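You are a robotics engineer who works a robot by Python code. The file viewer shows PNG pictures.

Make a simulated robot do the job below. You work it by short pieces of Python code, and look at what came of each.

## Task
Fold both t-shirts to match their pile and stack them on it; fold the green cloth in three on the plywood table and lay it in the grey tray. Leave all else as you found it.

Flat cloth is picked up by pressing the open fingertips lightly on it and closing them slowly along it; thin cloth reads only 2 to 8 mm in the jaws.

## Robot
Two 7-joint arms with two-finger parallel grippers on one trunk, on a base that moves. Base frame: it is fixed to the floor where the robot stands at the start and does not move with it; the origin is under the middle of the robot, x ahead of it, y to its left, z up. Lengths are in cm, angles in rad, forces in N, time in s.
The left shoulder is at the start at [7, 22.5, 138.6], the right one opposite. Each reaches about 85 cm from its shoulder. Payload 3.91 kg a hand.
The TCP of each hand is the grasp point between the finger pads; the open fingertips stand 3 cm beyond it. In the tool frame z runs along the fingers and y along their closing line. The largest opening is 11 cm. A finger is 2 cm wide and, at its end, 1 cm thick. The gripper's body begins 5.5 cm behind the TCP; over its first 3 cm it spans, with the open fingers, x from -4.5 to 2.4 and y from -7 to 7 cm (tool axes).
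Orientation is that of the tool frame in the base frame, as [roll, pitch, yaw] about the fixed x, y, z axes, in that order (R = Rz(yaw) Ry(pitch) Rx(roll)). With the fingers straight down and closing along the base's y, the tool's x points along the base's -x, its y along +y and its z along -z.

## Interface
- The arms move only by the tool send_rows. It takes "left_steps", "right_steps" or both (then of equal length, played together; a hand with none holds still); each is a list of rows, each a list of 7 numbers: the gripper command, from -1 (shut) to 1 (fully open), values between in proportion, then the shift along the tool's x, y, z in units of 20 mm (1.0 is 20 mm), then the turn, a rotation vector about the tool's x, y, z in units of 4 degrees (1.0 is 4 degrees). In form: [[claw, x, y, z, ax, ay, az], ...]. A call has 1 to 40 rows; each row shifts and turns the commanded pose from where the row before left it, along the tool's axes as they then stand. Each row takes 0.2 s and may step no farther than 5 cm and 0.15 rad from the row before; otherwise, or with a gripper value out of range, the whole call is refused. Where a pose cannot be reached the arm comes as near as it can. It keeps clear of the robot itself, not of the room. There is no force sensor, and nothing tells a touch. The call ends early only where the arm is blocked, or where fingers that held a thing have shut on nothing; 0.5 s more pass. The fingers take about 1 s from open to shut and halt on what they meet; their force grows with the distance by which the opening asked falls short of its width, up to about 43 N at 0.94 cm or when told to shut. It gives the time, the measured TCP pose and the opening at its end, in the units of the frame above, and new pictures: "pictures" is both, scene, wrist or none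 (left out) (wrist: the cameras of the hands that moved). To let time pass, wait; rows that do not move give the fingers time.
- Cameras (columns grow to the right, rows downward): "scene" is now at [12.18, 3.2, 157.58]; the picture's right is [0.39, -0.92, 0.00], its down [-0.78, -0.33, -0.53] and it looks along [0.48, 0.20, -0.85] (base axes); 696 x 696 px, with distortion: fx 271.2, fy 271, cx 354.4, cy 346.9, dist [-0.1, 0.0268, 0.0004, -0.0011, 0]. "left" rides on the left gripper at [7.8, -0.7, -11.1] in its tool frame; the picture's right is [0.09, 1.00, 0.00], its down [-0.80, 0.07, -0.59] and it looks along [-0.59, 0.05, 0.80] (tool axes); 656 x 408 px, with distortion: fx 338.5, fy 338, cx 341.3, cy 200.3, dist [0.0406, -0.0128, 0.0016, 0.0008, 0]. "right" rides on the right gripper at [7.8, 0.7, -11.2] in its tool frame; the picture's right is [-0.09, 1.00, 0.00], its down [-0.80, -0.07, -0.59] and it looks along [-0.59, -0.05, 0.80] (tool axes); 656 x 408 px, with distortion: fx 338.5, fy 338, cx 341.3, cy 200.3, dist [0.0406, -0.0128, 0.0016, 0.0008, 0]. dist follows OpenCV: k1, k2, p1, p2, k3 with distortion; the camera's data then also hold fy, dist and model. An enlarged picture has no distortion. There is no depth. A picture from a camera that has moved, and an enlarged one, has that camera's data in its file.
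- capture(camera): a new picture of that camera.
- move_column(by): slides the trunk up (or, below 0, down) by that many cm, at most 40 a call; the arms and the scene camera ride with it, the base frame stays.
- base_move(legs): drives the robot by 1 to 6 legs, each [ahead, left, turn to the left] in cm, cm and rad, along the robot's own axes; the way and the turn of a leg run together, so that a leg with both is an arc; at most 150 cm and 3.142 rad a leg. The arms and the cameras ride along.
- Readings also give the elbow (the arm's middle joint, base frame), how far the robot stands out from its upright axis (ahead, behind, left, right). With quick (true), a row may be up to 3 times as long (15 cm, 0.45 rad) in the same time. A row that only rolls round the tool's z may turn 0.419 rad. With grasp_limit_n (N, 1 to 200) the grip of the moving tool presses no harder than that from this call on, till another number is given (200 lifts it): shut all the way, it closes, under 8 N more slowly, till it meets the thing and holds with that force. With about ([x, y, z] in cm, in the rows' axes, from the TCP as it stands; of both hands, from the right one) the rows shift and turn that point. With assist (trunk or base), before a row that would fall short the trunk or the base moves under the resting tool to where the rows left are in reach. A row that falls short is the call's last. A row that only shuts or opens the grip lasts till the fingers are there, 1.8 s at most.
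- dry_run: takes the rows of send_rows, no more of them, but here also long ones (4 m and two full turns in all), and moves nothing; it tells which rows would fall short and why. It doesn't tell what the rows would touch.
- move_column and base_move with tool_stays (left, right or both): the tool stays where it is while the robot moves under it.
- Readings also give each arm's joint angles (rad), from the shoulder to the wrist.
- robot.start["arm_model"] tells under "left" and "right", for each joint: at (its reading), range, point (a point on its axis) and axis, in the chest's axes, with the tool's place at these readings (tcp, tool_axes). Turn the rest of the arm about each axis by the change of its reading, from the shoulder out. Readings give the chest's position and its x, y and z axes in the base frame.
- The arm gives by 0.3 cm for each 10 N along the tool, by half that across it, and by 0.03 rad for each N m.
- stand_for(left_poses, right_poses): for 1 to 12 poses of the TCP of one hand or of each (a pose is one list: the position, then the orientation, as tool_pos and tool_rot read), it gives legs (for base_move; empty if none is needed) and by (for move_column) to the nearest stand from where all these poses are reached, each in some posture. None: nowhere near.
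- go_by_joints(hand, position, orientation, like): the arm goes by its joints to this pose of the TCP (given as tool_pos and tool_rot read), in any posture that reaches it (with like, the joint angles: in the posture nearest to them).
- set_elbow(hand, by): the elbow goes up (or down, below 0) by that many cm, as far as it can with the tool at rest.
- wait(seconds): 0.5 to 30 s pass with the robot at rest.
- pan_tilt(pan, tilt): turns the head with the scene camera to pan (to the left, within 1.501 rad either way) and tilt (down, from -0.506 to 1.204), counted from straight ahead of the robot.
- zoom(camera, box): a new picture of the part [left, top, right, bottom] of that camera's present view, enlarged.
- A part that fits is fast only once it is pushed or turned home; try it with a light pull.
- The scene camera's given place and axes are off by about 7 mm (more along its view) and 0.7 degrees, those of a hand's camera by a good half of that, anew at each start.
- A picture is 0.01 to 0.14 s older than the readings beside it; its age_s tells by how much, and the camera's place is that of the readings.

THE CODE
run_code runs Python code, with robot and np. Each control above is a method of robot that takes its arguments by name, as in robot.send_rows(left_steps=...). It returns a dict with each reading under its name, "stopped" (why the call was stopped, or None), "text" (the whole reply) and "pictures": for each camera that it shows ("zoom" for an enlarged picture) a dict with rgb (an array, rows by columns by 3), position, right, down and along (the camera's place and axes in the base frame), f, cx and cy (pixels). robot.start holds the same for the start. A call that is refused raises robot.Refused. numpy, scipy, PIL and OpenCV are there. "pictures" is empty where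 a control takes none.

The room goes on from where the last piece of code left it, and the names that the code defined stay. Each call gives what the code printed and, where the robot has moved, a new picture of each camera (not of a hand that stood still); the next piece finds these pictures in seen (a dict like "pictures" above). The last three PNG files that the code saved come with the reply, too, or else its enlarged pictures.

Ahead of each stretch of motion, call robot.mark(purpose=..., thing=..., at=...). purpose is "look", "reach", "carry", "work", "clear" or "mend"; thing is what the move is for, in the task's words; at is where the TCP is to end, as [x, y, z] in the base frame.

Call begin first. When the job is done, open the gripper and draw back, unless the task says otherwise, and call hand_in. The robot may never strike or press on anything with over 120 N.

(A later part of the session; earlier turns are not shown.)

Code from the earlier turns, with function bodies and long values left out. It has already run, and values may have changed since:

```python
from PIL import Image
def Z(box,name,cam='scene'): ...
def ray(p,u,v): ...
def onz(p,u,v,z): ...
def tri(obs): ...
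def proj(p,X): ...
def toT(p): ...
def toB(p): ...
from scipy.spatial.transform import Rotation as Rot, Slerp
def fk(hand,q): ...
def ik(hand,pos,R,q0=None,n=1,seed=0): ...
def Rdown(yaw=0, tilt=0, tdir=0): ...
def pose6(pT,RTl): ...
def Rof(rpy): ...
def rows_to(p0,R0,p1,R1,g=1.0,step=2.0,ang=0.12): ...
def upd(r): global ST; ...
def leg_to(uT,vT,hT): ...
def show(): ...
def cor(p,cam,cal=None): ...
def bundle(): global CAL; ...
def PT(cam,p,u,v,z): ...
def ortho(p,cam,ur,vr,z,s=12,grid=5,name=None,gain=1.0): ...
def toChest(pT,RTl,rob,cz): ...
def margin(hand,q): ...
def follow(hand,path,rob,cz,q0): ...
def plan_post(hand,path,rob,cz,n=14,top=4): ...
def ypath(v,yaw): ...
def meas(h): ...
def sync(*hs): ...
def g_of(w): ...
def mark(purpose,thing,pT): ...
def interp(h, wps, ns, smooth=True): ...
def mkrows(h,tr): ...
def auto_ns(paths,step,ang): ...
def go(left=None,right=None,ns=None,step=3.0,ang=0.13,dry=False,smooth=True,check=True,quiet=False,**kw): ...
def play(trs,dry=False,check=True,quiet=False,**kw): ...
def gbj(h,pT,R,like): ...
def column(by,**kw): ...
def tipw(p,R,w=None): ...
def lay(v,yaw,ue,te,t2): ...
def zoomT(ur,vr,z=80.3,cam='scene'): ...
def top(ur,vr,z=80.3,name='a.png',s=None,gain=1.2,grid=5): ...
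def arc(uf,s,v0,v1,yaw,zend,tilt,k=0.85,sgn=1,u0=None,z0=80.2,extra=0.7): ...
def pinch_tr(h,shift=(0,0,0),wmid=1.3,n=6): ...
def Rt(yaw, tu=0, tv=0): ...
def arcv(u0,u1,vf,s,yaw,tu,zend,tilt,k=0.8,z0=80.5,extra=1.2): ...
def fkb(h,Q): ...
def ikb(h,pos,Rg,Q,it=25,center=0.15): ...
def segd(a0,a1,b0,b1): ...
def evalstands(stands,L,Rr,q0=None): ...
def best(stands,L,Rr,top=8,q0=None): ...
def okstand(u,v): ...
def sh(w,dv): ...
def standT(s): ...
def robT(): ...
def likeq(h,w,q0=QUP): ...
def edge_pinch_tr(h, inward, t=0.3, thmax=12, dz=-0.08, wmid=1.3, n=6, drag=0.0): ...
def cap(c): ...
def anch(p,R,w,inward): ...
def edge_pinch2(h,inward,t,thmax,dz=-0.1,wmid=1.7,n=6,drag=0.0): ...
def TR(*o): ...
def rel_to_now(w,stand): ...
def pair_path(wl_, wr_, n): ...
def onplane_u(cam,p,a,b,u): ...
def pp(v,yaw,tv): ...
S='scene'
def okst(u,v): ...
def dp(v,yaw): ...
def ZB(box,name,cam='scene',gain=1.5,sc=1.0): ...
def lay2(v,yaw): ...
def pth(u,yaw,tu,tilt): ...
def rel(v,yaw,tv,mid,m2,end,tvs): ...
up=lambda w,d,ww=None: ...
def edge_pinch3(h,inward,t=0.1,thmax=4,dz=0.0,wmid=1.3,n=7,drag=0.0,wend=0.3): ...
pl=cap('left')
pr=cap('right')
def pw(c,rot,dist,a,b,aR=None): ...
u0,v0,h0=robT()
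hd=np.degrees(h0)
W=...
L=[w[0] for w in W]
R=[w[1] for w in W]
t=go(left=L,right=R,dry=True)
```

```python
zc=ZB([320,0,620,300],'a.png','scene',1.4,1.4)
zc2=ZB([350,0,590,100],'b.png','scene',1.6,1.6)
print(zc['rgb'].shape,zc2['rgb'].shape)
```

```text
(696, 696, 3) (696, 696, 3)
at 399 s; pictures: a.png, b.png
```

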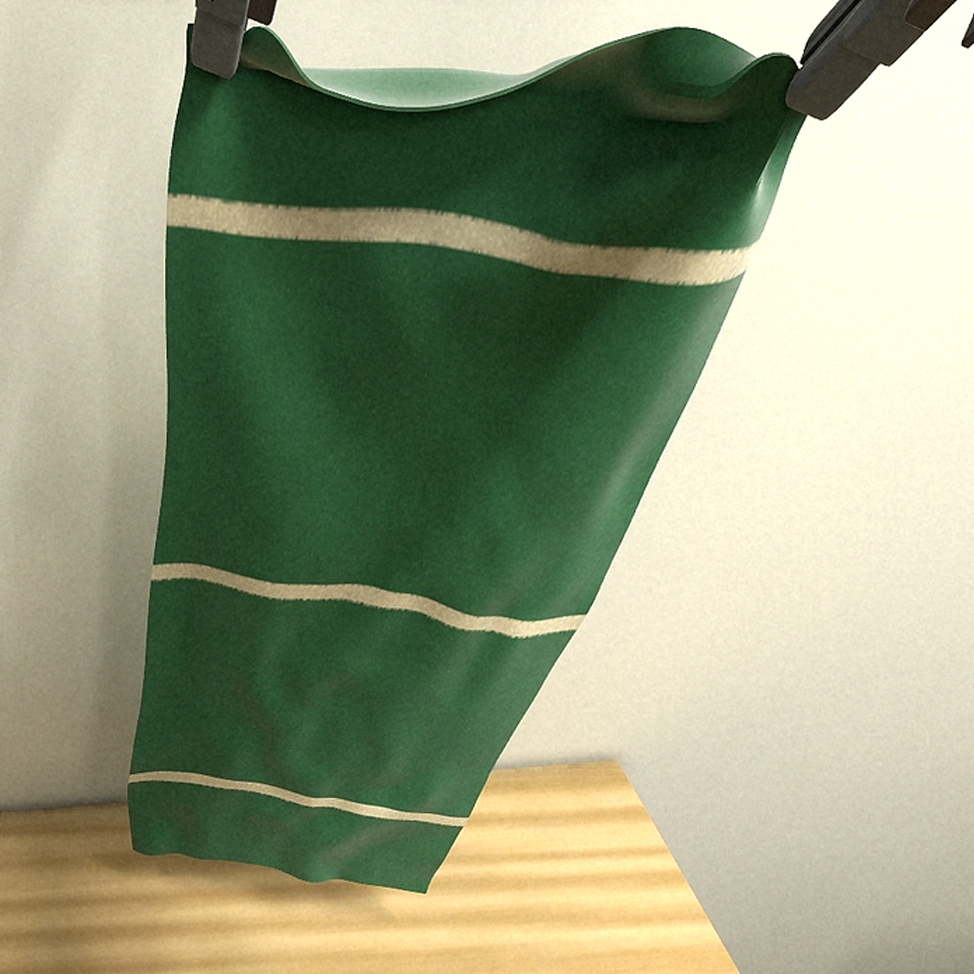

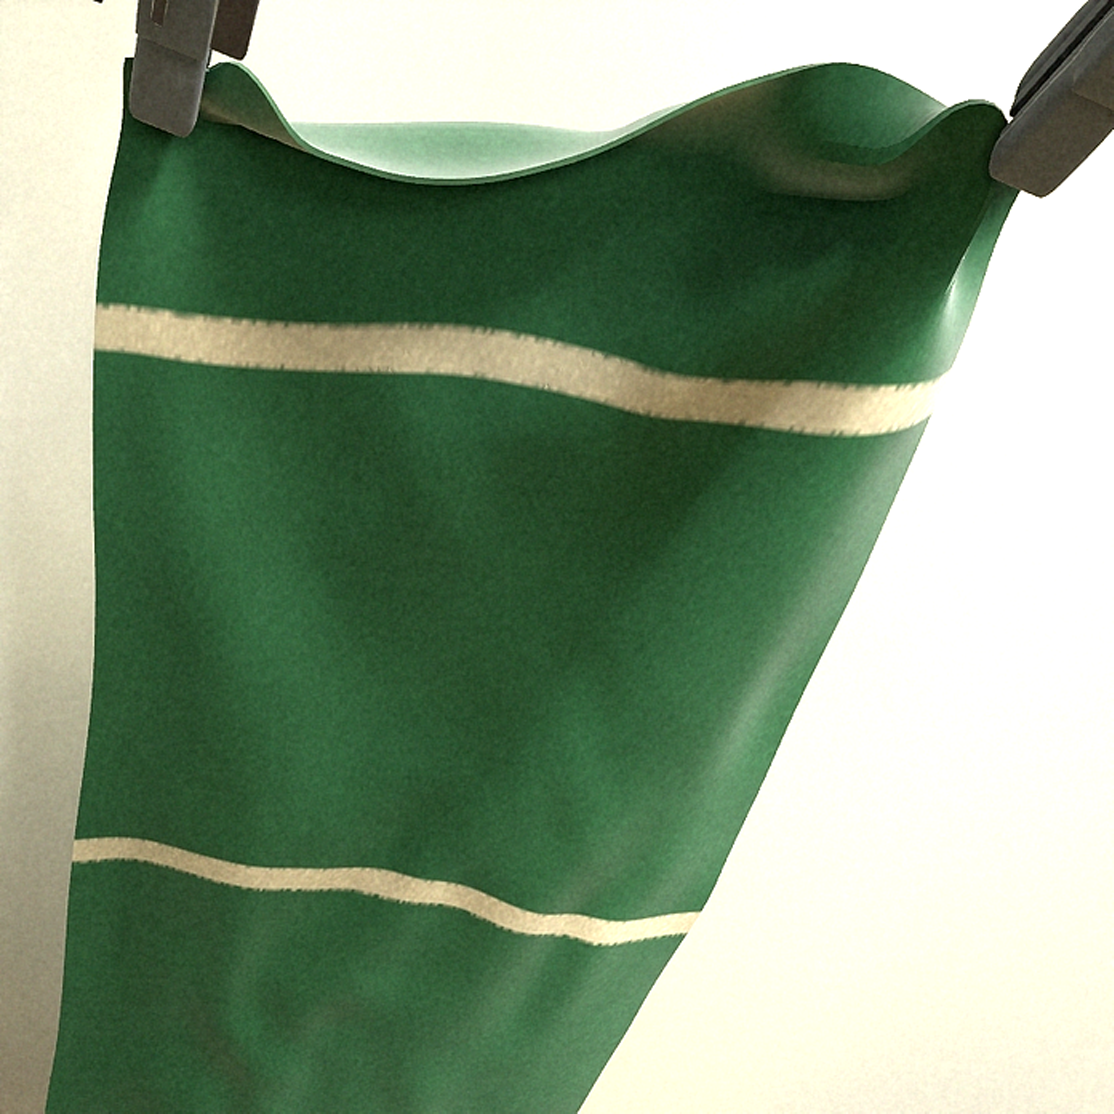

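```python
nrm=np.array([np.cos(h0),np.sin(h0),0]);lat=np.array([-np.sin(h0),np.cos(h0),0]);c0=np.array([94.45,-1.02,133.45])
def onpl(p,a,b,off):
    o,d=ray(cor(p,S),a,b);o=toT(o);d=toT(d);t=((c0-o)@nrm+off)/(d@nrm);x=o+d*t;return np.array([(x-c0)@lat,x[2]]).round(1)
for n,(a,b),off in [('tipL',(213,72),-.8),('tipR',(806,112),-.8),('cornL',(188,25),-1),('s1L',(167,211),1),('s1R',(752,258),1),('s2L',(152,573),1),('s2R',(582,622),1),('s3L',(128,778),1),('s3R',(466,822),1),('bL',(133,851),1),('bR',(427,893),1)]:
    print(n,onpl(zc,a/1.4,b/1.4,off))
```

```text
tipL [ 12.3 132.5]
tipR [-12.3 132.5]
cornL [ 13.4 133.7]
s1L [ 14.5 127.7]
s1R [-13.5 127.9]
s2L [ 14.6 110.3]
s2R [-14.3 111. ]
s3L [16.2 92.3]
s3R [-13.5  93.9]
bL [15.6 83.4]
bR [-13.2  85.1]
at 399 s; pictures: none, as the robot has not moved
```

```python
VC=21.5
def pf(u,z,tilt,dist=25.3,lean=13,vc=None,w=None):
    vc=VC if vc is None else vc
    return tipw([u,vc+dist/2,z],Rt(-90,tilt,lean),w),tipw([u,vc-dist/2,z],Rt(90,tilt,lean),w)
seqA=[pf(100,131,42),pf(81,120,35),pf(65,110,20),pf(56,100,0),pf(57,94,-10),pf(66,89,-25),pf(72,81.8,-35)]
seqB=[pf(92,86,0,lean=0),pf(92,80.2,0,lean=0),pf(86,93,10,lean=0),pf(74,95,20,lean=0),pf(61,82.3,30,lean=0)]
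st=[(u,VC,0,cz) for u in (24,26,28,30) for cz in (119,125,131)]
best(st,[w[0] for w in seqA],[w[1] for w in seqA],top=12);print()
_=best(st,[w[0] for w in seqB],[w[1] for w in seqB],top=12)
```

```text
(28, 21.5, 0, 125) err 3.87 mar 0.01 arms 15.3 body 9.0 [ 2.36  0.04 -2.2   0.93 -1.25  0.28  0.83] [ 2.25  0.41 -1.87  1.1  -1.12  0.25  0.81]
(28, 21.5, 0, 119) err 3.97 mar 0.01 arms 16.4 body 8.2 [ 2.39 -0.11 -2.33  0.62 -1.3   0.5   0.68] [ 2.35  0.28 -1.96  0.87 -1.17  0.43  0.75]
(30, 21.5, 0, 131) err 4.80 mar 0.01 arms 16.0 body 8.1 [ 2.35  0.17 -2.15  1.22 -1.22  0.13  1.  ] [ 2.17  0.55 -1.81  1.36 -1.09  0.09  0.89]
(30, 21.5, 0, 125) err 7.03 mar 0.01 arms 17.9 body 6.9 [ 2.43  0.09 -2.21  1.07 -1.24  0.28  0.91] [ 2.29  0.47 -1.86  1.22 -1.13  0.23  0.87]
(30, 21.5, 0, 119) err 7.06 mar 0.01 arms 18.2 body 6.3 [ 2.47 -0.03 -2.29  0.83 -1.28  0.47  0.77] [ 2.39  0.35 -1.95  1.02 -1.17  0.4   0.81]
(26, 21.5, 0, 119) err 7.88 mar 0.01 arms 12.6 body 10.1 [ 2.29 -0.23 -2.55  0.39 -1.24  0.72  0.66] [ 2.31  0.19 -2.    0.7  -1.16  0.49  0.69]
(28, 21.5, 0, 131) err 11.56 mar 0.01 arms 13.0 body 10.2 [ 2.29  0.13 -2.14  1.1  -1.22  0.12  0.93] [ 2.14  0.5  -1.81  1.25 -1.08  0.11  0.84]
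(26, 21.5, 0, 125) err 11.86 mar 0.01 arms 12.1 body 10.8 [ 2.29 -0.02 -2.2   0.75 -1.26  0.29  0.74] [ 2.22  0.35 -1.87  0.97 -1.12  0.28  0.76]
(24, 21.5, 0, 119) err 15.01 mar 0.01 arms 11.3 body 11.6 [ 2.28 -0.27 -2.56  0.38 -1.06  0.91  0.82] [ 2.27  0.07 -2.14  0.5  -1.1   0.65  0.68]
(26, 21.5, 0, 131) err 17.72 mar 0.01 arms 12.0 body 12.0 [ 2.23  0.08 -2.12  0.95 -1.22  0.12  0.85] [ 2.12  0.45 -1.82  1.13 -1.06  0.13  0.79]
(24, 21.5, 0, 125) err 17.82 mar 0.01 arms 11.3 body 12.4 [ 2.21 -0.12 -2.25  0.5  -1.27  0.36  0.64] [ 2.19  0.27 -1.89  0.81 -1.11  0.32  0.69]
(24, 21.5, 0, 131) err 22.12 mar 0.01 arms 10.1 body 13.7 [ 2.16  0.03 -2.11  0.78 -1.23  0.12  0.75] [ 2.09  0.38 -1.82  1.   -1.05  0.17  0.74]

(28, 21.5, 0, 125) err 0.00 mar 0.22 arms 18.9 body 10.1 [ 1.56  0.02 -2.2   0.61 -1.16  0.5   0.7 ] [ 1.56  0.01 -2.21  0.61 -1.16  0.5   0.7 ]
(30, 21.5, 0, 131) err 0.00 mar 0.22 arms 19.5 body 9.1 [ 1.44  0.05 -2.13  0.64 -1.11  0.36  0.71] [ 1.44  0.05 -2.13  0.64 -1.11  0.36  0.71]
(26, 21.5, 0, 119) err 0.00 mar 0.09 arms 17.5 body 10.2 [ 1.65 -0.07 -2.37  0.51 -1.18  0.74  0.69] [ 1.65 -0.07 -2.38  0.51 -1.19  0.74  0.69]
(28, 21.5, 0, 119) err 0.00 mar 0.05 arms 19.5 body 7.8 [ 1.71  0.06 -2.23  0.75 -1.2   0.56  0.76] [ 1.71  0.06 -2.23  0.75 -1.2   0.56  0.76]
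(30, 21.5, 0, 125) err 0.00 mar 0.18 arms 19.5 body 7.7 [ 1.6   0.12 -2.14  0.83 -1.15  0.39  0.78] [ 1.6   0.12 -2.14  0.83 -1.15  0.39  0.78]
(30, 21.5, 0, 119) err 0.00 mar 0.01 arms 17.8 body 5.2 [ 1.75  0.15 -2.18  0.94 -1.18  0.48  0.84] [ 1.75  0.15 -2.19  0.94 -1.18  0.48  0.84]
(26, 21.5, 0, 125) err 4.46 mar 0.01 arms 16.9 body 12.0 [ 1.51 -0.12 -2.48  0.39 -1.06  0.78  0.76] [ 1.51 -0.12 -2.48  0.39 -1.06  0.78  0.76]
(28, 21.5, 0, 131) err 4.98 mar 0.01 arms 17.8 body 10.6 [ 1.4  -0.09 -2.36  0.39 -1.04  0.61  0.72] [ 1.4  -0.09 -2.36  0.39 -1.04  0.61  0.72]
(24, 21.5, 0, 119) err 7.14 mar 0.01 arms 15.0 body 12.3 [ 1.62 -0.16 -2.56  0.4  -0.99  1.    0.85] [ 1.62 -0.16 -2.56  0.4  -0.99  1.    0.85]
(24, 21.5, 0, 125) err 12.43 mar 0.01 arms 15.4 body 13.6 [ 1.5  -0.17 -2.56  0.33 -0.81  1.    0.98] [ 1.5  -0.17 -2.56  0.33 -0.82  1.01  0.98]
(26, 21.5, 0, 131) err 12.89 mar 0.01 arms 16.9 body 12.3 [ 1.38 -0.17 -2.56  0.29 -0.81  0.89  0.95] [ 1.38 -0.17 -2.56  0.29 -0.82  0.89  0.95]
(24, 21.5, 0, 131) err 16.64 mar 0.01 arms 17.4 body 13.9 [ 1.37 -0.17 -2.56  0.24 -0.52  1.06  1.24] [ 1.37 -0.17 -2.56  0.24 -0.52  1.06  1.23]
at 399 s; pictures: none, as the robot has not moved
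```

```python
st=[(29,VC,0,125)]
for s in [(100,131,42),(81,120,35),(65,110,20),(56,100,0),(57,94,-10),(66,89,-25),(72,81.8,-35),(72,81.8,-25),(72,81.8,-15)]:
    for ln in (13,0):
        w=pf(*s,lean=ln);print(s,ln,end=' ');best(st,[w[0]],[w[1]],top=1)
```

```text
(100, 131, 42) 13 (29, 21.5, 0, 125) err 0.00 mar 0.22 arms 22.8 body 18.7 [ 2.4   0.07 -2.2   1.   -1.25  0.28  0.87] [ 2.27  0.44 -1.86  1.16 -1.13  0.24  0.84]
(100, 131, 42) 0 (29, 21.5, 0, 125) err 0.00 mar 0.28 arms 22.9 body 21.3 [ 2.36  0.27 -2.03  1.09 -1.19  0.25  0.86] [ 2.36  0.26 -2.04  1.09 -1.19  0.25  0.86]
(81, 120, 35) 13 (29, 21.5, 0, 125) err 0.00 mar 0.24 arms 24.6 body 16.7 [ 2.68  0.33 -2.17  1.98 -1.22  0.26  1.46] [ 2.4   0.86 -1.87  2.08 -1.18  0.13  1.3 ]
(81, 120, 35) 0 (29, 21.5, 0, 125) err 0.00 mar 0.27 arms 24.8 body 18.3 [ 2.58  0.6  -2.06  2.04 -1.2   0.18  1.4 ] [ 2.58  0.59 -2.06  2.04 -1.2   0.19  1.4 ]
(65, 110, 20) 13 (29, 21.5, 0, 125) err 2.10 mar 0.01 arms 25.6 body 7.9 [ 2.65  0.38 -2.01  2.41 -1.21  0.43  1.86] [ 2.35  1.03 -1.8   2.5  -1.24  0.25  1.61]
(65, 110, 20) 0 (29, 21.5, 0, 125) err 0.00 mar 0.02 arms 25.3 body 8.5 [ 2.56  0.7  -1.95  2.5  -1.21  0.33  1.77] [ 2.56  0.69 -1.95  2.5  -1.21  0.33  1.77]
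(56, 100, 0) 13 (29, 21.5, 0, 125) err 5.06 mar 0.01 arms 26.3 body 8.8 [ 2.31  0.34 -2.02  2.47 -1.14  0.42  1.99] [ 2.    1.06 -1.82  2.5  -1.23  0.22  1.6 ]
(56, 100, 0) 0 (29, 21.5, 0, 125) err 2.59 mar 0.01 arms 24.8 body 11.1 [ 2.19  0.69 -1.95  2.5  -1.2   0.29  1.84] [ 2.2   0.69 -1.95  2.5  -1.19  0.29  1.84]
(57, 94, -10) 13 (29, 21.5, 0, 125) err 0.00 mar 0.12 arms 25.0 body 15.0 [ 2.08  0.32 -2.16  2.27 -1.13  0.36  1.8 ] [ 1.81  0.97 -1.95  2.4  -1.16  0.18  1.41]
(57, 94, -10) 0 (29, 21.5, 0, 125) err 0.00 mar 0.16 arms 25.3 body 15.9 [ 1.98  0.64 -2.08  2.35 -1.15  0.24  1.64] [ 1.98  0.64 -2.08  2.35 -1.16  0.24  1.64]
(66, 89, -25) 13 (29, 21.5, 0, 125) err 0.00 mar 0.26 arms 22.6 body 23.1 [ 1.87  0.17 -2.31  1.65 -1.2   0.64  1.31] [ 1.73  0.64 -2.09  1.77 -1.13  0.54  1.1 ]
(66, 89, -25) 0 (29, 21.5, 0, 125) err 0.00 mar 0.31 arms 22.6 body 25.1 [ 1.82  0.42 -2.21  1.73 -1.15  0.56  1.23] [ 1.82  0.42 -2.21  1.73 -1.16  0.57  1.23]
(72, 81.8, -35) 13 (29, 21.5, 0, 125) err 0.41 mar 0.01 arms 17.0 body 20.9 [ 1.51 -0.17 -2.56  0.83 -1.4   0.98  0.78] [ 1.53  0.26 -2.28  1.09 -1.17  0.89  0.79]
(72, 81.8, -35) 0 (29, 21.5, 0, 125) err 0.00 mar 0.17 arms 17.4 body 23.0 [ 1.56  0.07 -2.39  1.01 -1.25  0.9   0.83] [ 1.56  0.07 -2.4   1.01 -1.26  0.9   0.83]
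(72, 81.8, -25) 13 (29, 21.5, 0, 125) err 0.00 mar 0.20 arms 20.7 body 22.7 [ 1.62  0.03 -2.36  1.18 -1.26  0.63  1.06] [ 1.54  0.45 -2.12  1.35 -1.11  0.58  0.9 ]
(72, 81.8, -25) 0 (29, 21.5, 0, 125) err 0.00 mar 0.29 arms 20.9 body 24.9 [ 1.6   0.25 -2.23  1.3  -1.17  0.58  1.  ] [ 1.61  0.25 -2.24  1.3  -1.18  0.58  1.01]
(72, 81.8, -15) 13 (29, 21.5, 0, 125) err 0.00 mar 0.26 arms 23.1 body 23.7 [ 1.66  0.15 -2.27  1.42 -1.21  0.37  1.22] [ 1.53  0.59 -2.02  1.56 -1.06  0.32  0.97]
(72, 81.8, -15) 0 (29, 21.5, 0, 125) err 0.00 mar 0.33 arms 23.3 body 26.1 [ 1.61  0.39 -2.14  1.51 -1.14  0.31  1.11] [ 1.61  0.39 -2.14  1.51 -1.14  0.31  1.11]
at 399 s; pictures: none, as the robot has not moved
```

```python
r=upd(robot.base_move(legs=[leg_to(29,VC,0)]));sync();show()
mark('work','green cloth',[58,21.5,102])
seq=[pf(100,130.8,42,dist=25.1,lean=11),pf(92,126,38,lean=10),pf(80,119.5,27,lean=9),pf(65,109,3,lean=8),pf(57.3,99.5,-12,lean=8)]
L=[w[0] for w in seq];R=[w[1] for w in seq]
t=go(left=L,right=R,ns=[3,4,6,8,7],dry=True)
if 'fall short' not in t:
    go(left=L,right=R,ns=[3,4,6,8,7]);zz=top((55,105),(-3,47),80.2,gain=1.3)
```

```text
t 400.8 robotT [29.04 21.78] hd -0.004 chest z 125.05 out [70.0, 26.0, 31.0, 41.0] stopped None
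  left tcp [ 95.98  32.83 135.61] tip [ 97.97  33.45 133.45] z [ 0.66  0.21 -0.72] y [ 0.75 -0.08  0.66] w 0.21 q [ 2.45  0.09 -2.12  1.04 -1.35  0.26  0.85] elb [ 56.12  45.04 147.5 ]
  right tcp [ 95.97   8.4  135.58] tip [ 97.97   9.02 133.43] z [ 0.67  0.21 -0.72] y [-0.74  0.08 -0.67] w 0.2 q [ 2.52  0.41 -2.18  1.31 -0.93  0.43  1.06] elb [ 53.18 -11.5  147.4 ]
28 rows: every row is in reach
t 406.9 robotT [29.04 21.77] hd -0.003 chest z 125.03 out [38.0, 26.0, 42.0, 50.0] stopped None
  left tcp [ 57.87  33.79 102.39] tip [57.26 34.19 99.48] z [-0.21  0.13 -0.97] y [ 0.98  0.01 -0.21] w 0.21 q [ 2.25  0.48 -2.1   2.34 -1.13  0.53  1.75] elb [ 58.22  56.3  141.5 ]
  right tcp [ 57.91   8.5  102.39] tip [57.29  8.91 99.48] z [-0.21  0.14 -0.97] y [-0.98 -0.01  0.21] w 0.2 q [ 2.24  0.8  -2.15  2.42 -1.05  0.46  1.58] elb [ 53.97 -21.27 137.9 ]
  err left [-0.05  0.06 -0.02] [-0.01 -0.   -0.  ]
  err right [-0.01  0.06 -0.02] [-0.  0.  0.]
at 407 s; pictures: scene, right, left, a.png
```

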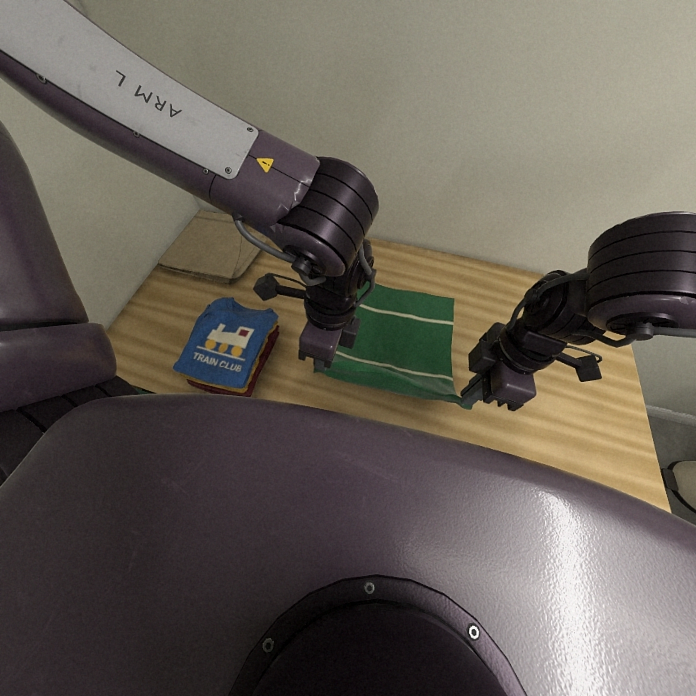

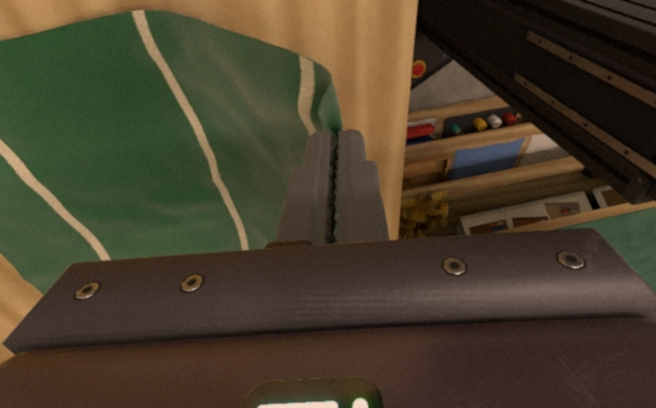

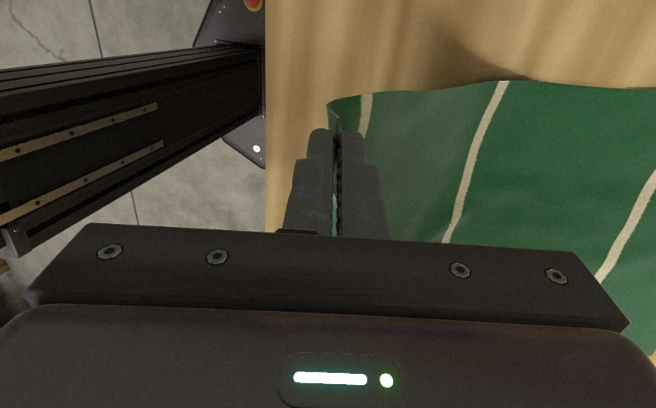

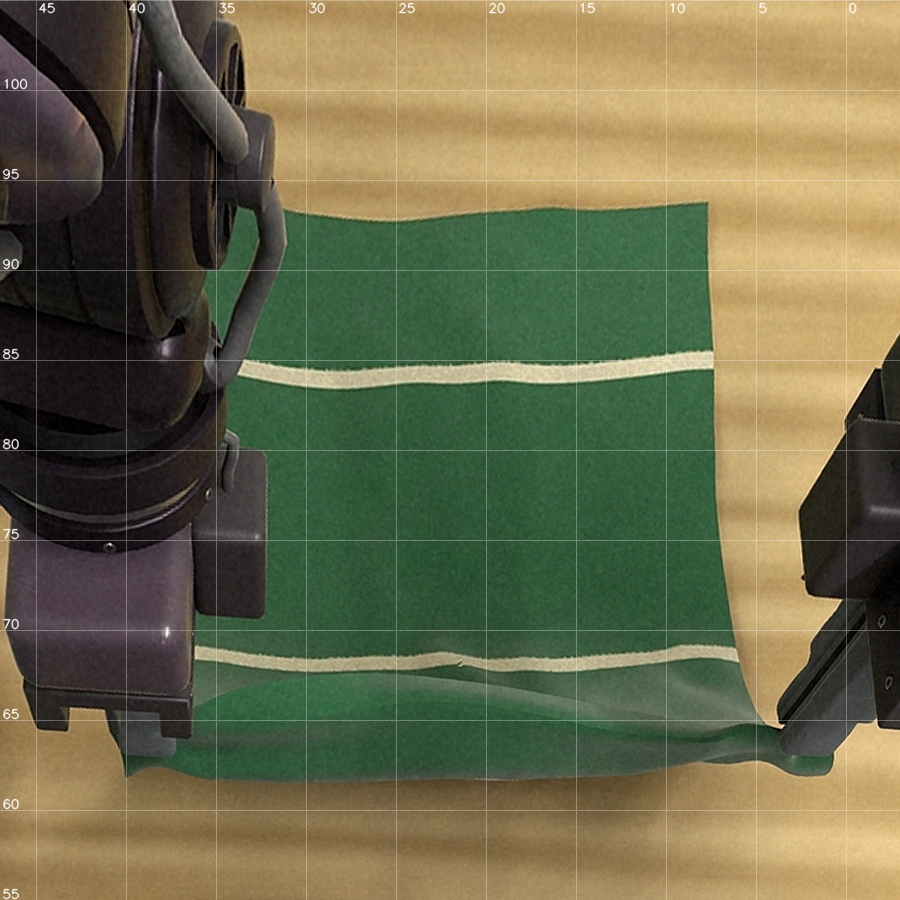

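```python
pr=cap('right');pl=cap('left')
ortho(pr,'right',(55,100),(0,45),80.15,s=19,name='b.png',gain=1.2)
ortho(pl,'left',(55,100),(0,45),80.15,s=19,name='c.png',gain=1.2)
seq=[pf(56.6,94,-14,lean=8,vc=21.9),pf(60,93.3,-17,lean=8,vc=22.1,dist=25.4),pf(65.3,90.8,-22,lean=7,vc=22.2,dist=25.4),pf(69.7,86.5,-28,lean=7,vc=22.2,dist=25.4),pf(72.0,81.8,-32,lean=7,vc=22.2,dist=25.4)]
L=[w[0] for w in seq];R=[w[1] for w in seq]
t=go(left=L,right=R,ns=[3,2,3,3,4],dry=True)
```

```text
15 rows: every row is in reach
at 407 s; pictures: scene, b.png, c.png
```

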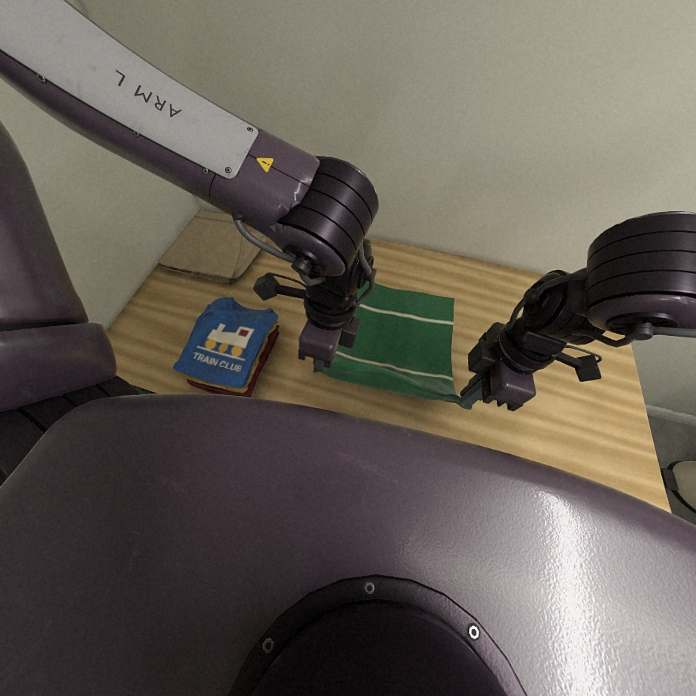

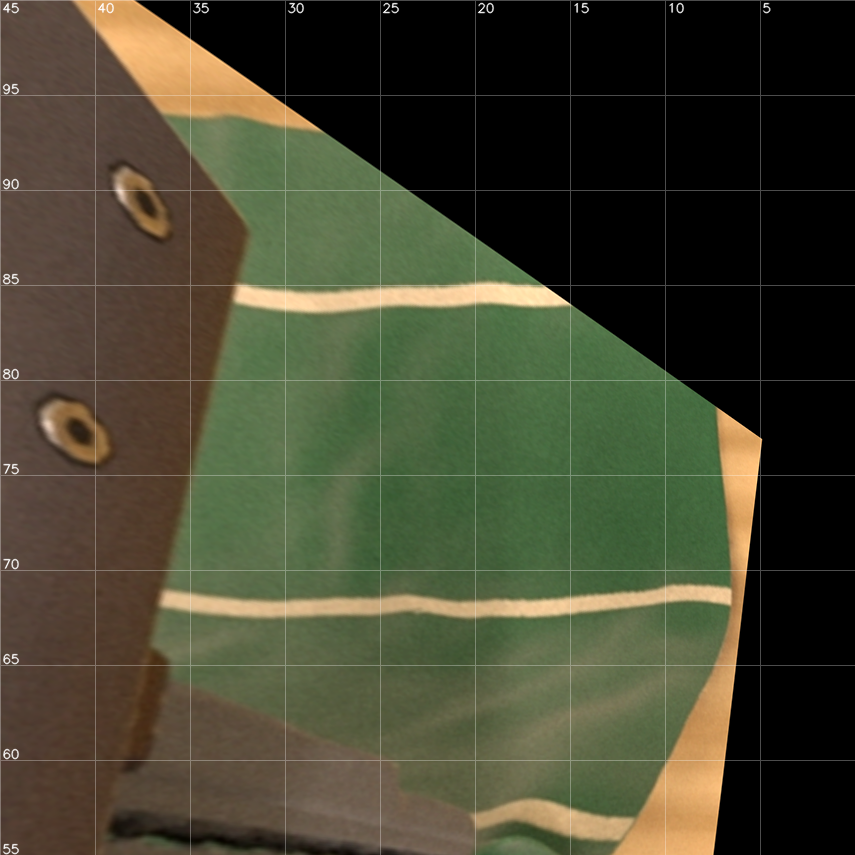

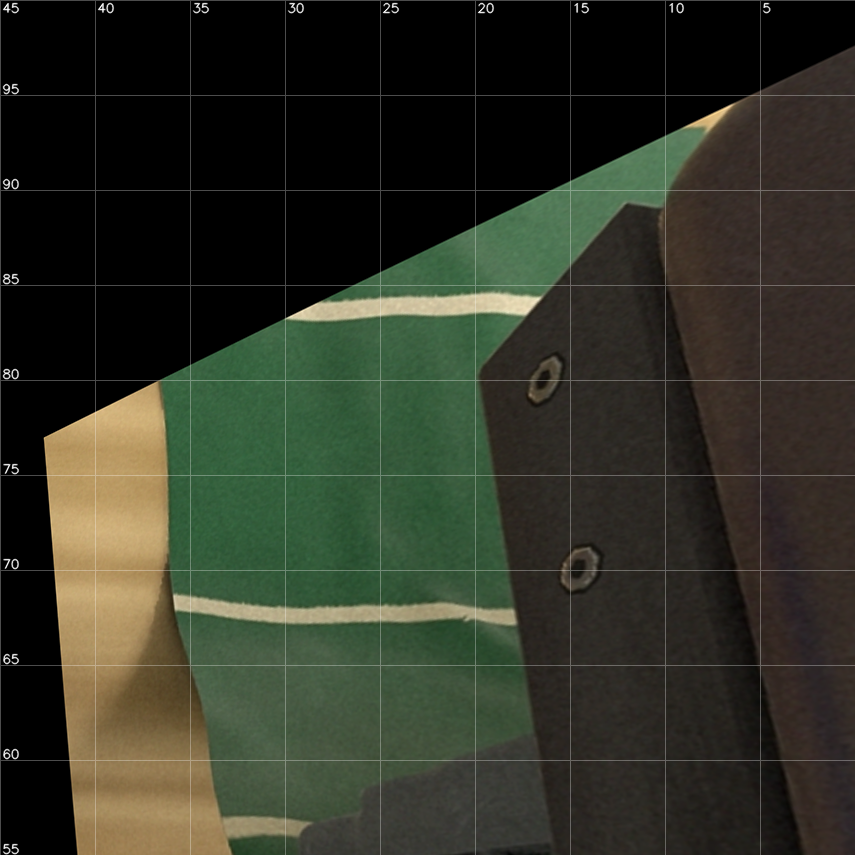

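```python
seq=[pf(56.6,94,-14,lean=8,vc=21.7),pf(60,93.3,-17,lean=8,vc=21.85,dist=25.4),pf(65.3,90.8,-22,lean=7,vc=21.95,dist=25.5),pf(69.7,86.5,-28,lean=7,vc=21.95,dist=25.5),pf(72.0,81.8,-32,lean=7,vc=21.95,dist=25.5)]
L=[w[0] for w in seq];R=[w[1] for w in seq]
mark('work','green cloth',[73.6,22,84.3])
go(left=L,right=R,ns=[3,2,3,3,4]);zz=top((52,100),(-2,46),80.4,gain=1.3)
```

```text
t 410.7 robotT [29.04 21.77] hd -0.003 chest z 125.04 out [61.0, 26.0, 30.0, 37.0] stopped None
  left tcp [73.62 34.35 84.25] tip [72.03 34.7  81.73] z [-0.53  0.11 -0.84] y [ 0.85  0.03 -0.53] w 0.21 q [ 1.61  0.05 -2.42  1.12 -1.22  0.81  0.96] elb [ 66.26  44.16 124.9 ]
  right tcp [73.61  8.94 84.34] tip [72.03  9.28 81.81] z [-0.53  0.12 -0.84] y [-0.85 -0.03  0.53] w 0.2 q [ 1.58  0.25 -2.26  1.19 -1.17  0.76  0.9 ] elb [ 65.51  -6.9  124.  ]
  err left [ 0.03 -0.   -0.07] [-0. -0.  0.]
  err right [0.03 0.08 0.02] [-0. -0. -0.]
at 411 s; pictures: scene, right, left, a.png
```

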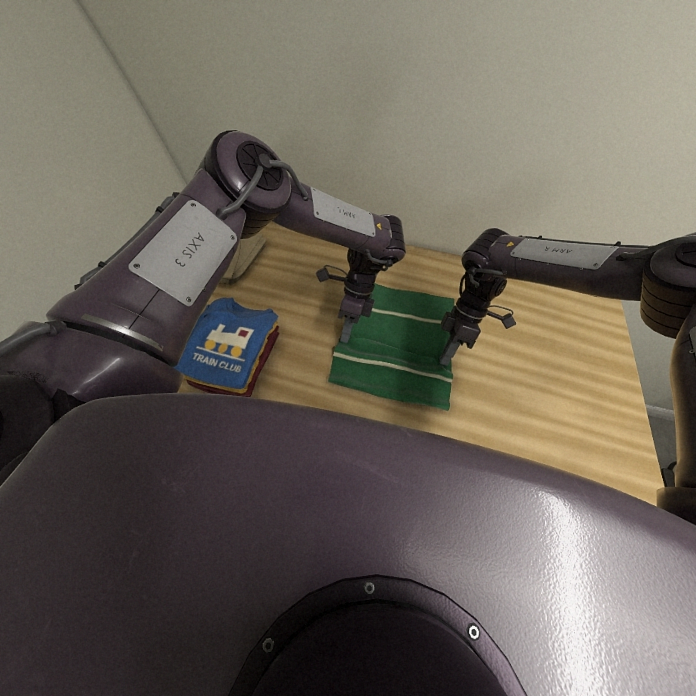

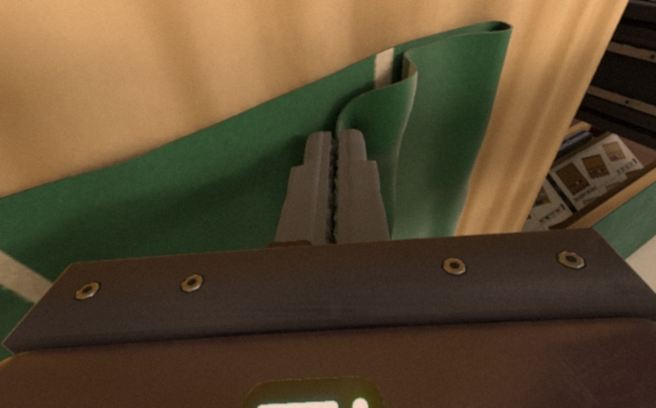

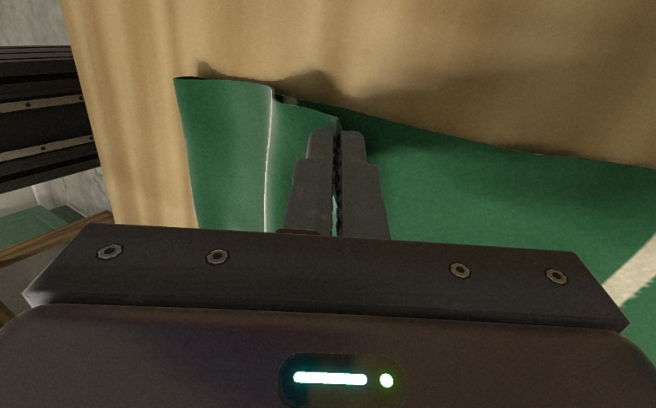

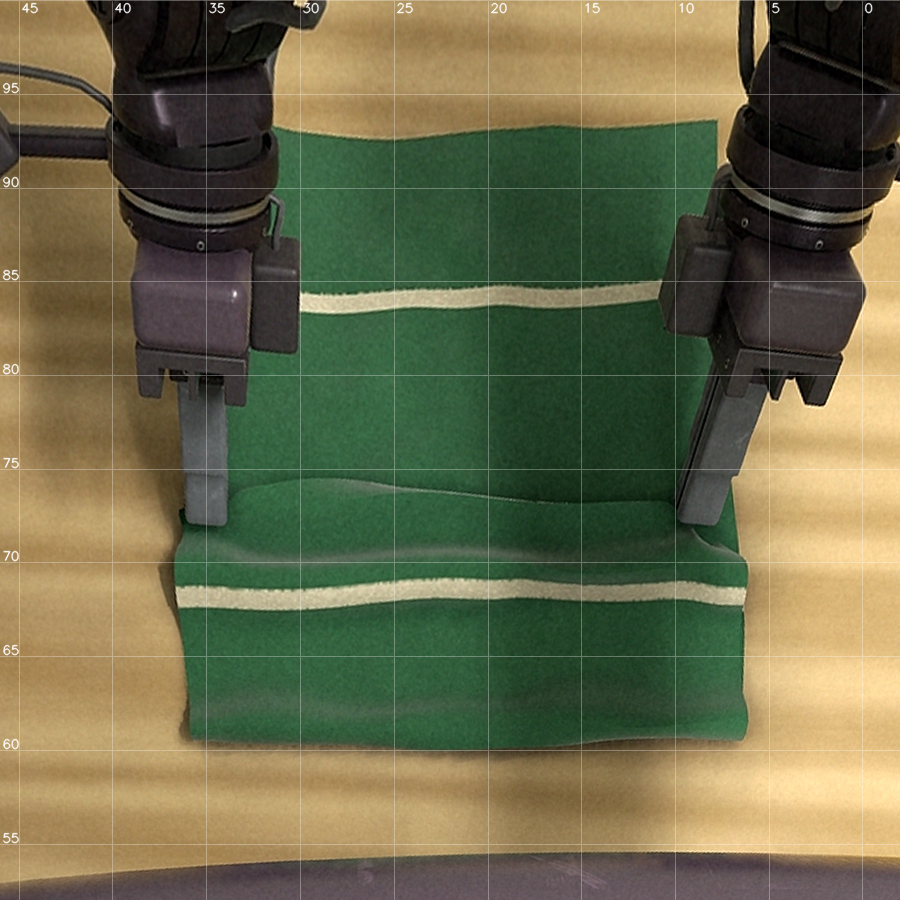

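```python
mark('mend','green cloth',[73.6,22,84.3])
k=dict(vc=21.95,dist=25.5,lean=7)
seq=[pf(66,88.5,-26,**k),pf(56.8,94.6,-15,**k),pf(59.5,93.3,-18,**k),pf(65.5,87.6,-26,**k),pf(71.9,81.7,-34,**k)]
L=[w[0] for w in seq];R=[w[1] for w in seq]
t=go(left=L,right=R,ns=[3,5,3,4,5],dry=True)
if 'fall short' not in t:
    go(left=L,right=R,ns=[3,5,3,4,5]);zz=top((52,100),(-2,46),80.4,gain=1.3)
```

```text
20 rows: every row is in reach
t 415.1 robotT [29.04 21.77] hd -0.003 chest z 125.03 out [62.0, 26.0, 29.0, 36.0] stopped None
  left tcp [73.59 34.36 84.12] tip [71.92 34.7  81.65] z [-0.56  0.11 -0.82] y [ 0.83  0.03 -0.56] w 0.21 q [ 1.59  0.02 -2.44  1.06 -1.26  0.86  0.91] elb [ 66.23  43.3  124.1 ]
  right tcp [73.56  8.94 84.09] tip [71.89  9.28 81.62] z [-0.56  0.11 -0.82] y [-0.83 -0.03  0.56] w 0.2 q [ 1.55  0.22 -2.26  1.13 -1.21  0.81  0.85] elb [ 65.67  -5.99 123.2 ]
  err left [ 0.02  0.01 -0.05] [-0. -0.  0.]
  err right [-0.01  0.08 -0.08] [-0.  0. -0.]
at 415 s; pictures: scene, a.png
```

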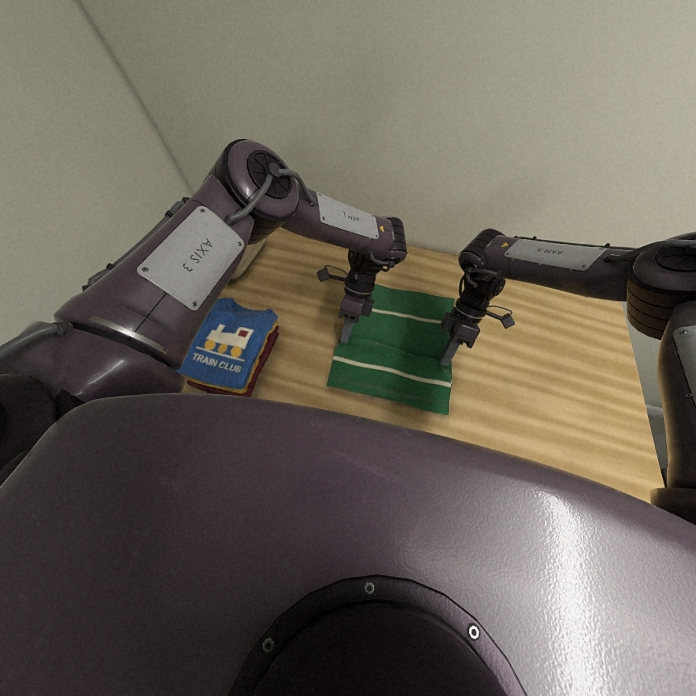

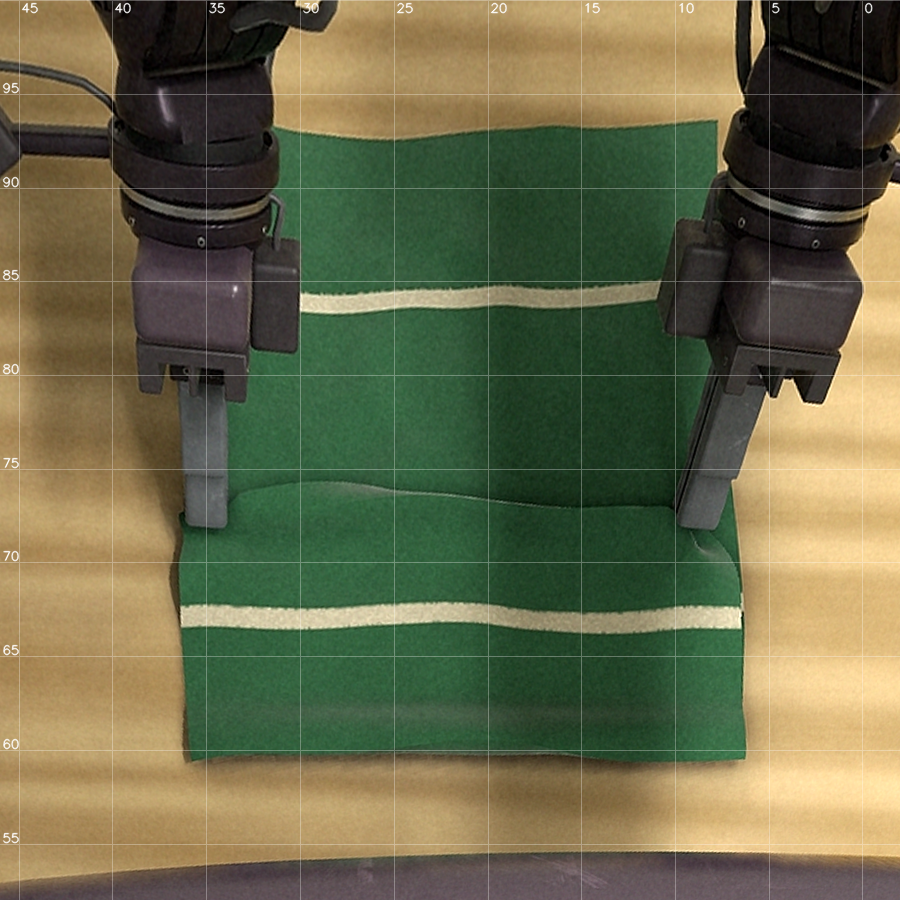

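```python
pl=cap('left');pr=cap('right')
Image.fromarray(np.clip(np.vstack([pl['rgb'],pr['rgb']])*1.4,0,255).astype(np.uint8)).resize((984,1224)).save('b.png')
zz=ZB([325,305,465,385],'a.png','scene',1.7,1.5)
```

```text
at 415 s; pictures: b.png, a.png
```

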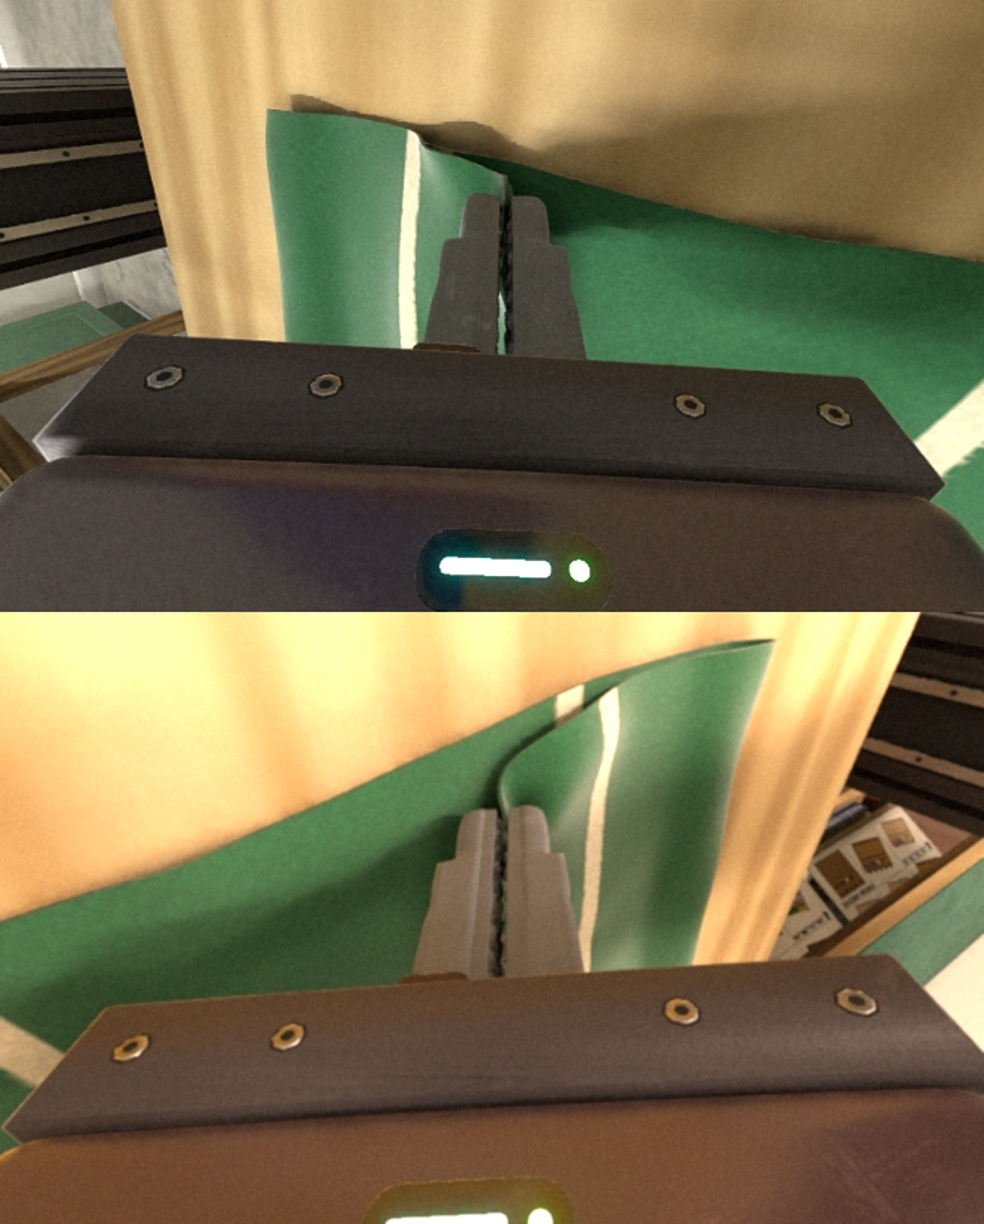

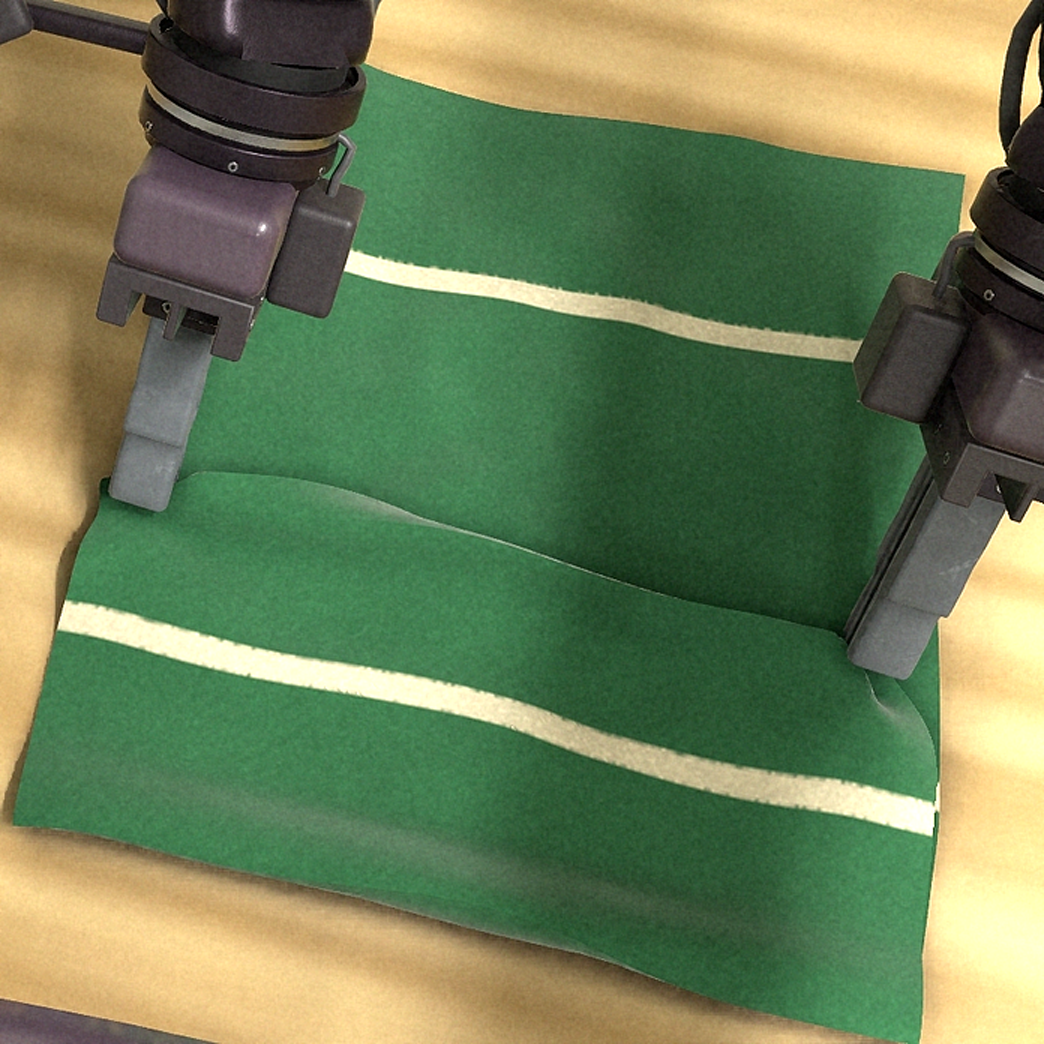

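```python
mark('reach','green cloth',[93,22,83.1])
k=dict(vc=21.95,dist=25.5,lean=7)
RL=Rt(-90,-1.4,0);RR_=Rt(90,-1.4,0)
GL=anch([90.9,34.6,80.0],RL,4.4,[-1,0,0]);GR=anch([90.7,9.75,80.0],RR_,4.4,[-1,0,0])
seq=[pf(72.2,81.85,-34,w=2.0,**k),pf(72.6,82.0,-34,w=2.3,**k),pf(76.2,83.3,-32,w=2.3,**k),pf(85,86,-15,w=3.6,vc=22.1,dist=25.2,lean=3)]
L=[w[0] for w in seq]+[up(GL,[0,0,2.5])];R=[w[1] for w in seq]+[up(GR,[0,0,2.5])]
t=go(left=L+[GL],right=R+[GR],ns=[3,2,3,4,4,2],dry=True)
if 'fall short' not in t:
    go(left=L,right=R,ns=[3,2,3,4,4]);zz=top((52,100),(-2,46),80.3,gain=1.3)
    pl=cap('left');pr=cap('right')
    ortho(pl,'left',(85,100),(28,43),80.15,s=45,name='b.png',gain=1.2,grid=1)
    ortho(pr,'right',(85,100),(2,17),80.15,s=45,name='c.png',gain=1.2,grid=1)
```

```text
18 rows: every row is in reach
t 420.2 robotT [29.03 21.78] hd -0.003 chest z 125.14 out [70.0, 26.0, 29.0, 29.0] stopped None
  left tcp [93.12 34.64 85.4 ] tip [93.04 34.64 82.4 ] z [-0.03 -0.   -1.  ] y [ 1.    0.   -0.03] w 4.44 q [ 1.51 -0.02 -2.33  0.56 -1.07  0.6   0.76] elb [ 65.97  41.9  121.8 ]
  right tcp [92.92  9.79 85.44] tip [92.84  9.8  82.44] z [-0.02  0.   -1.  ] y [-1.   -0.    0.02] w 4.37 q [ 1.5  -0.05 -2.32  0.55 -1.07  0.59  0.76] elb [ 65.81   1.86 121.8 ]
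  err left [-0.05  0.04 -0.05] [-0.  0.  0.]
  err right [-0.06  0.04 -0.01] [0. 0. 0.]
at 420 s; pictures: scene, right, left, a.png, b.png, c.png
```

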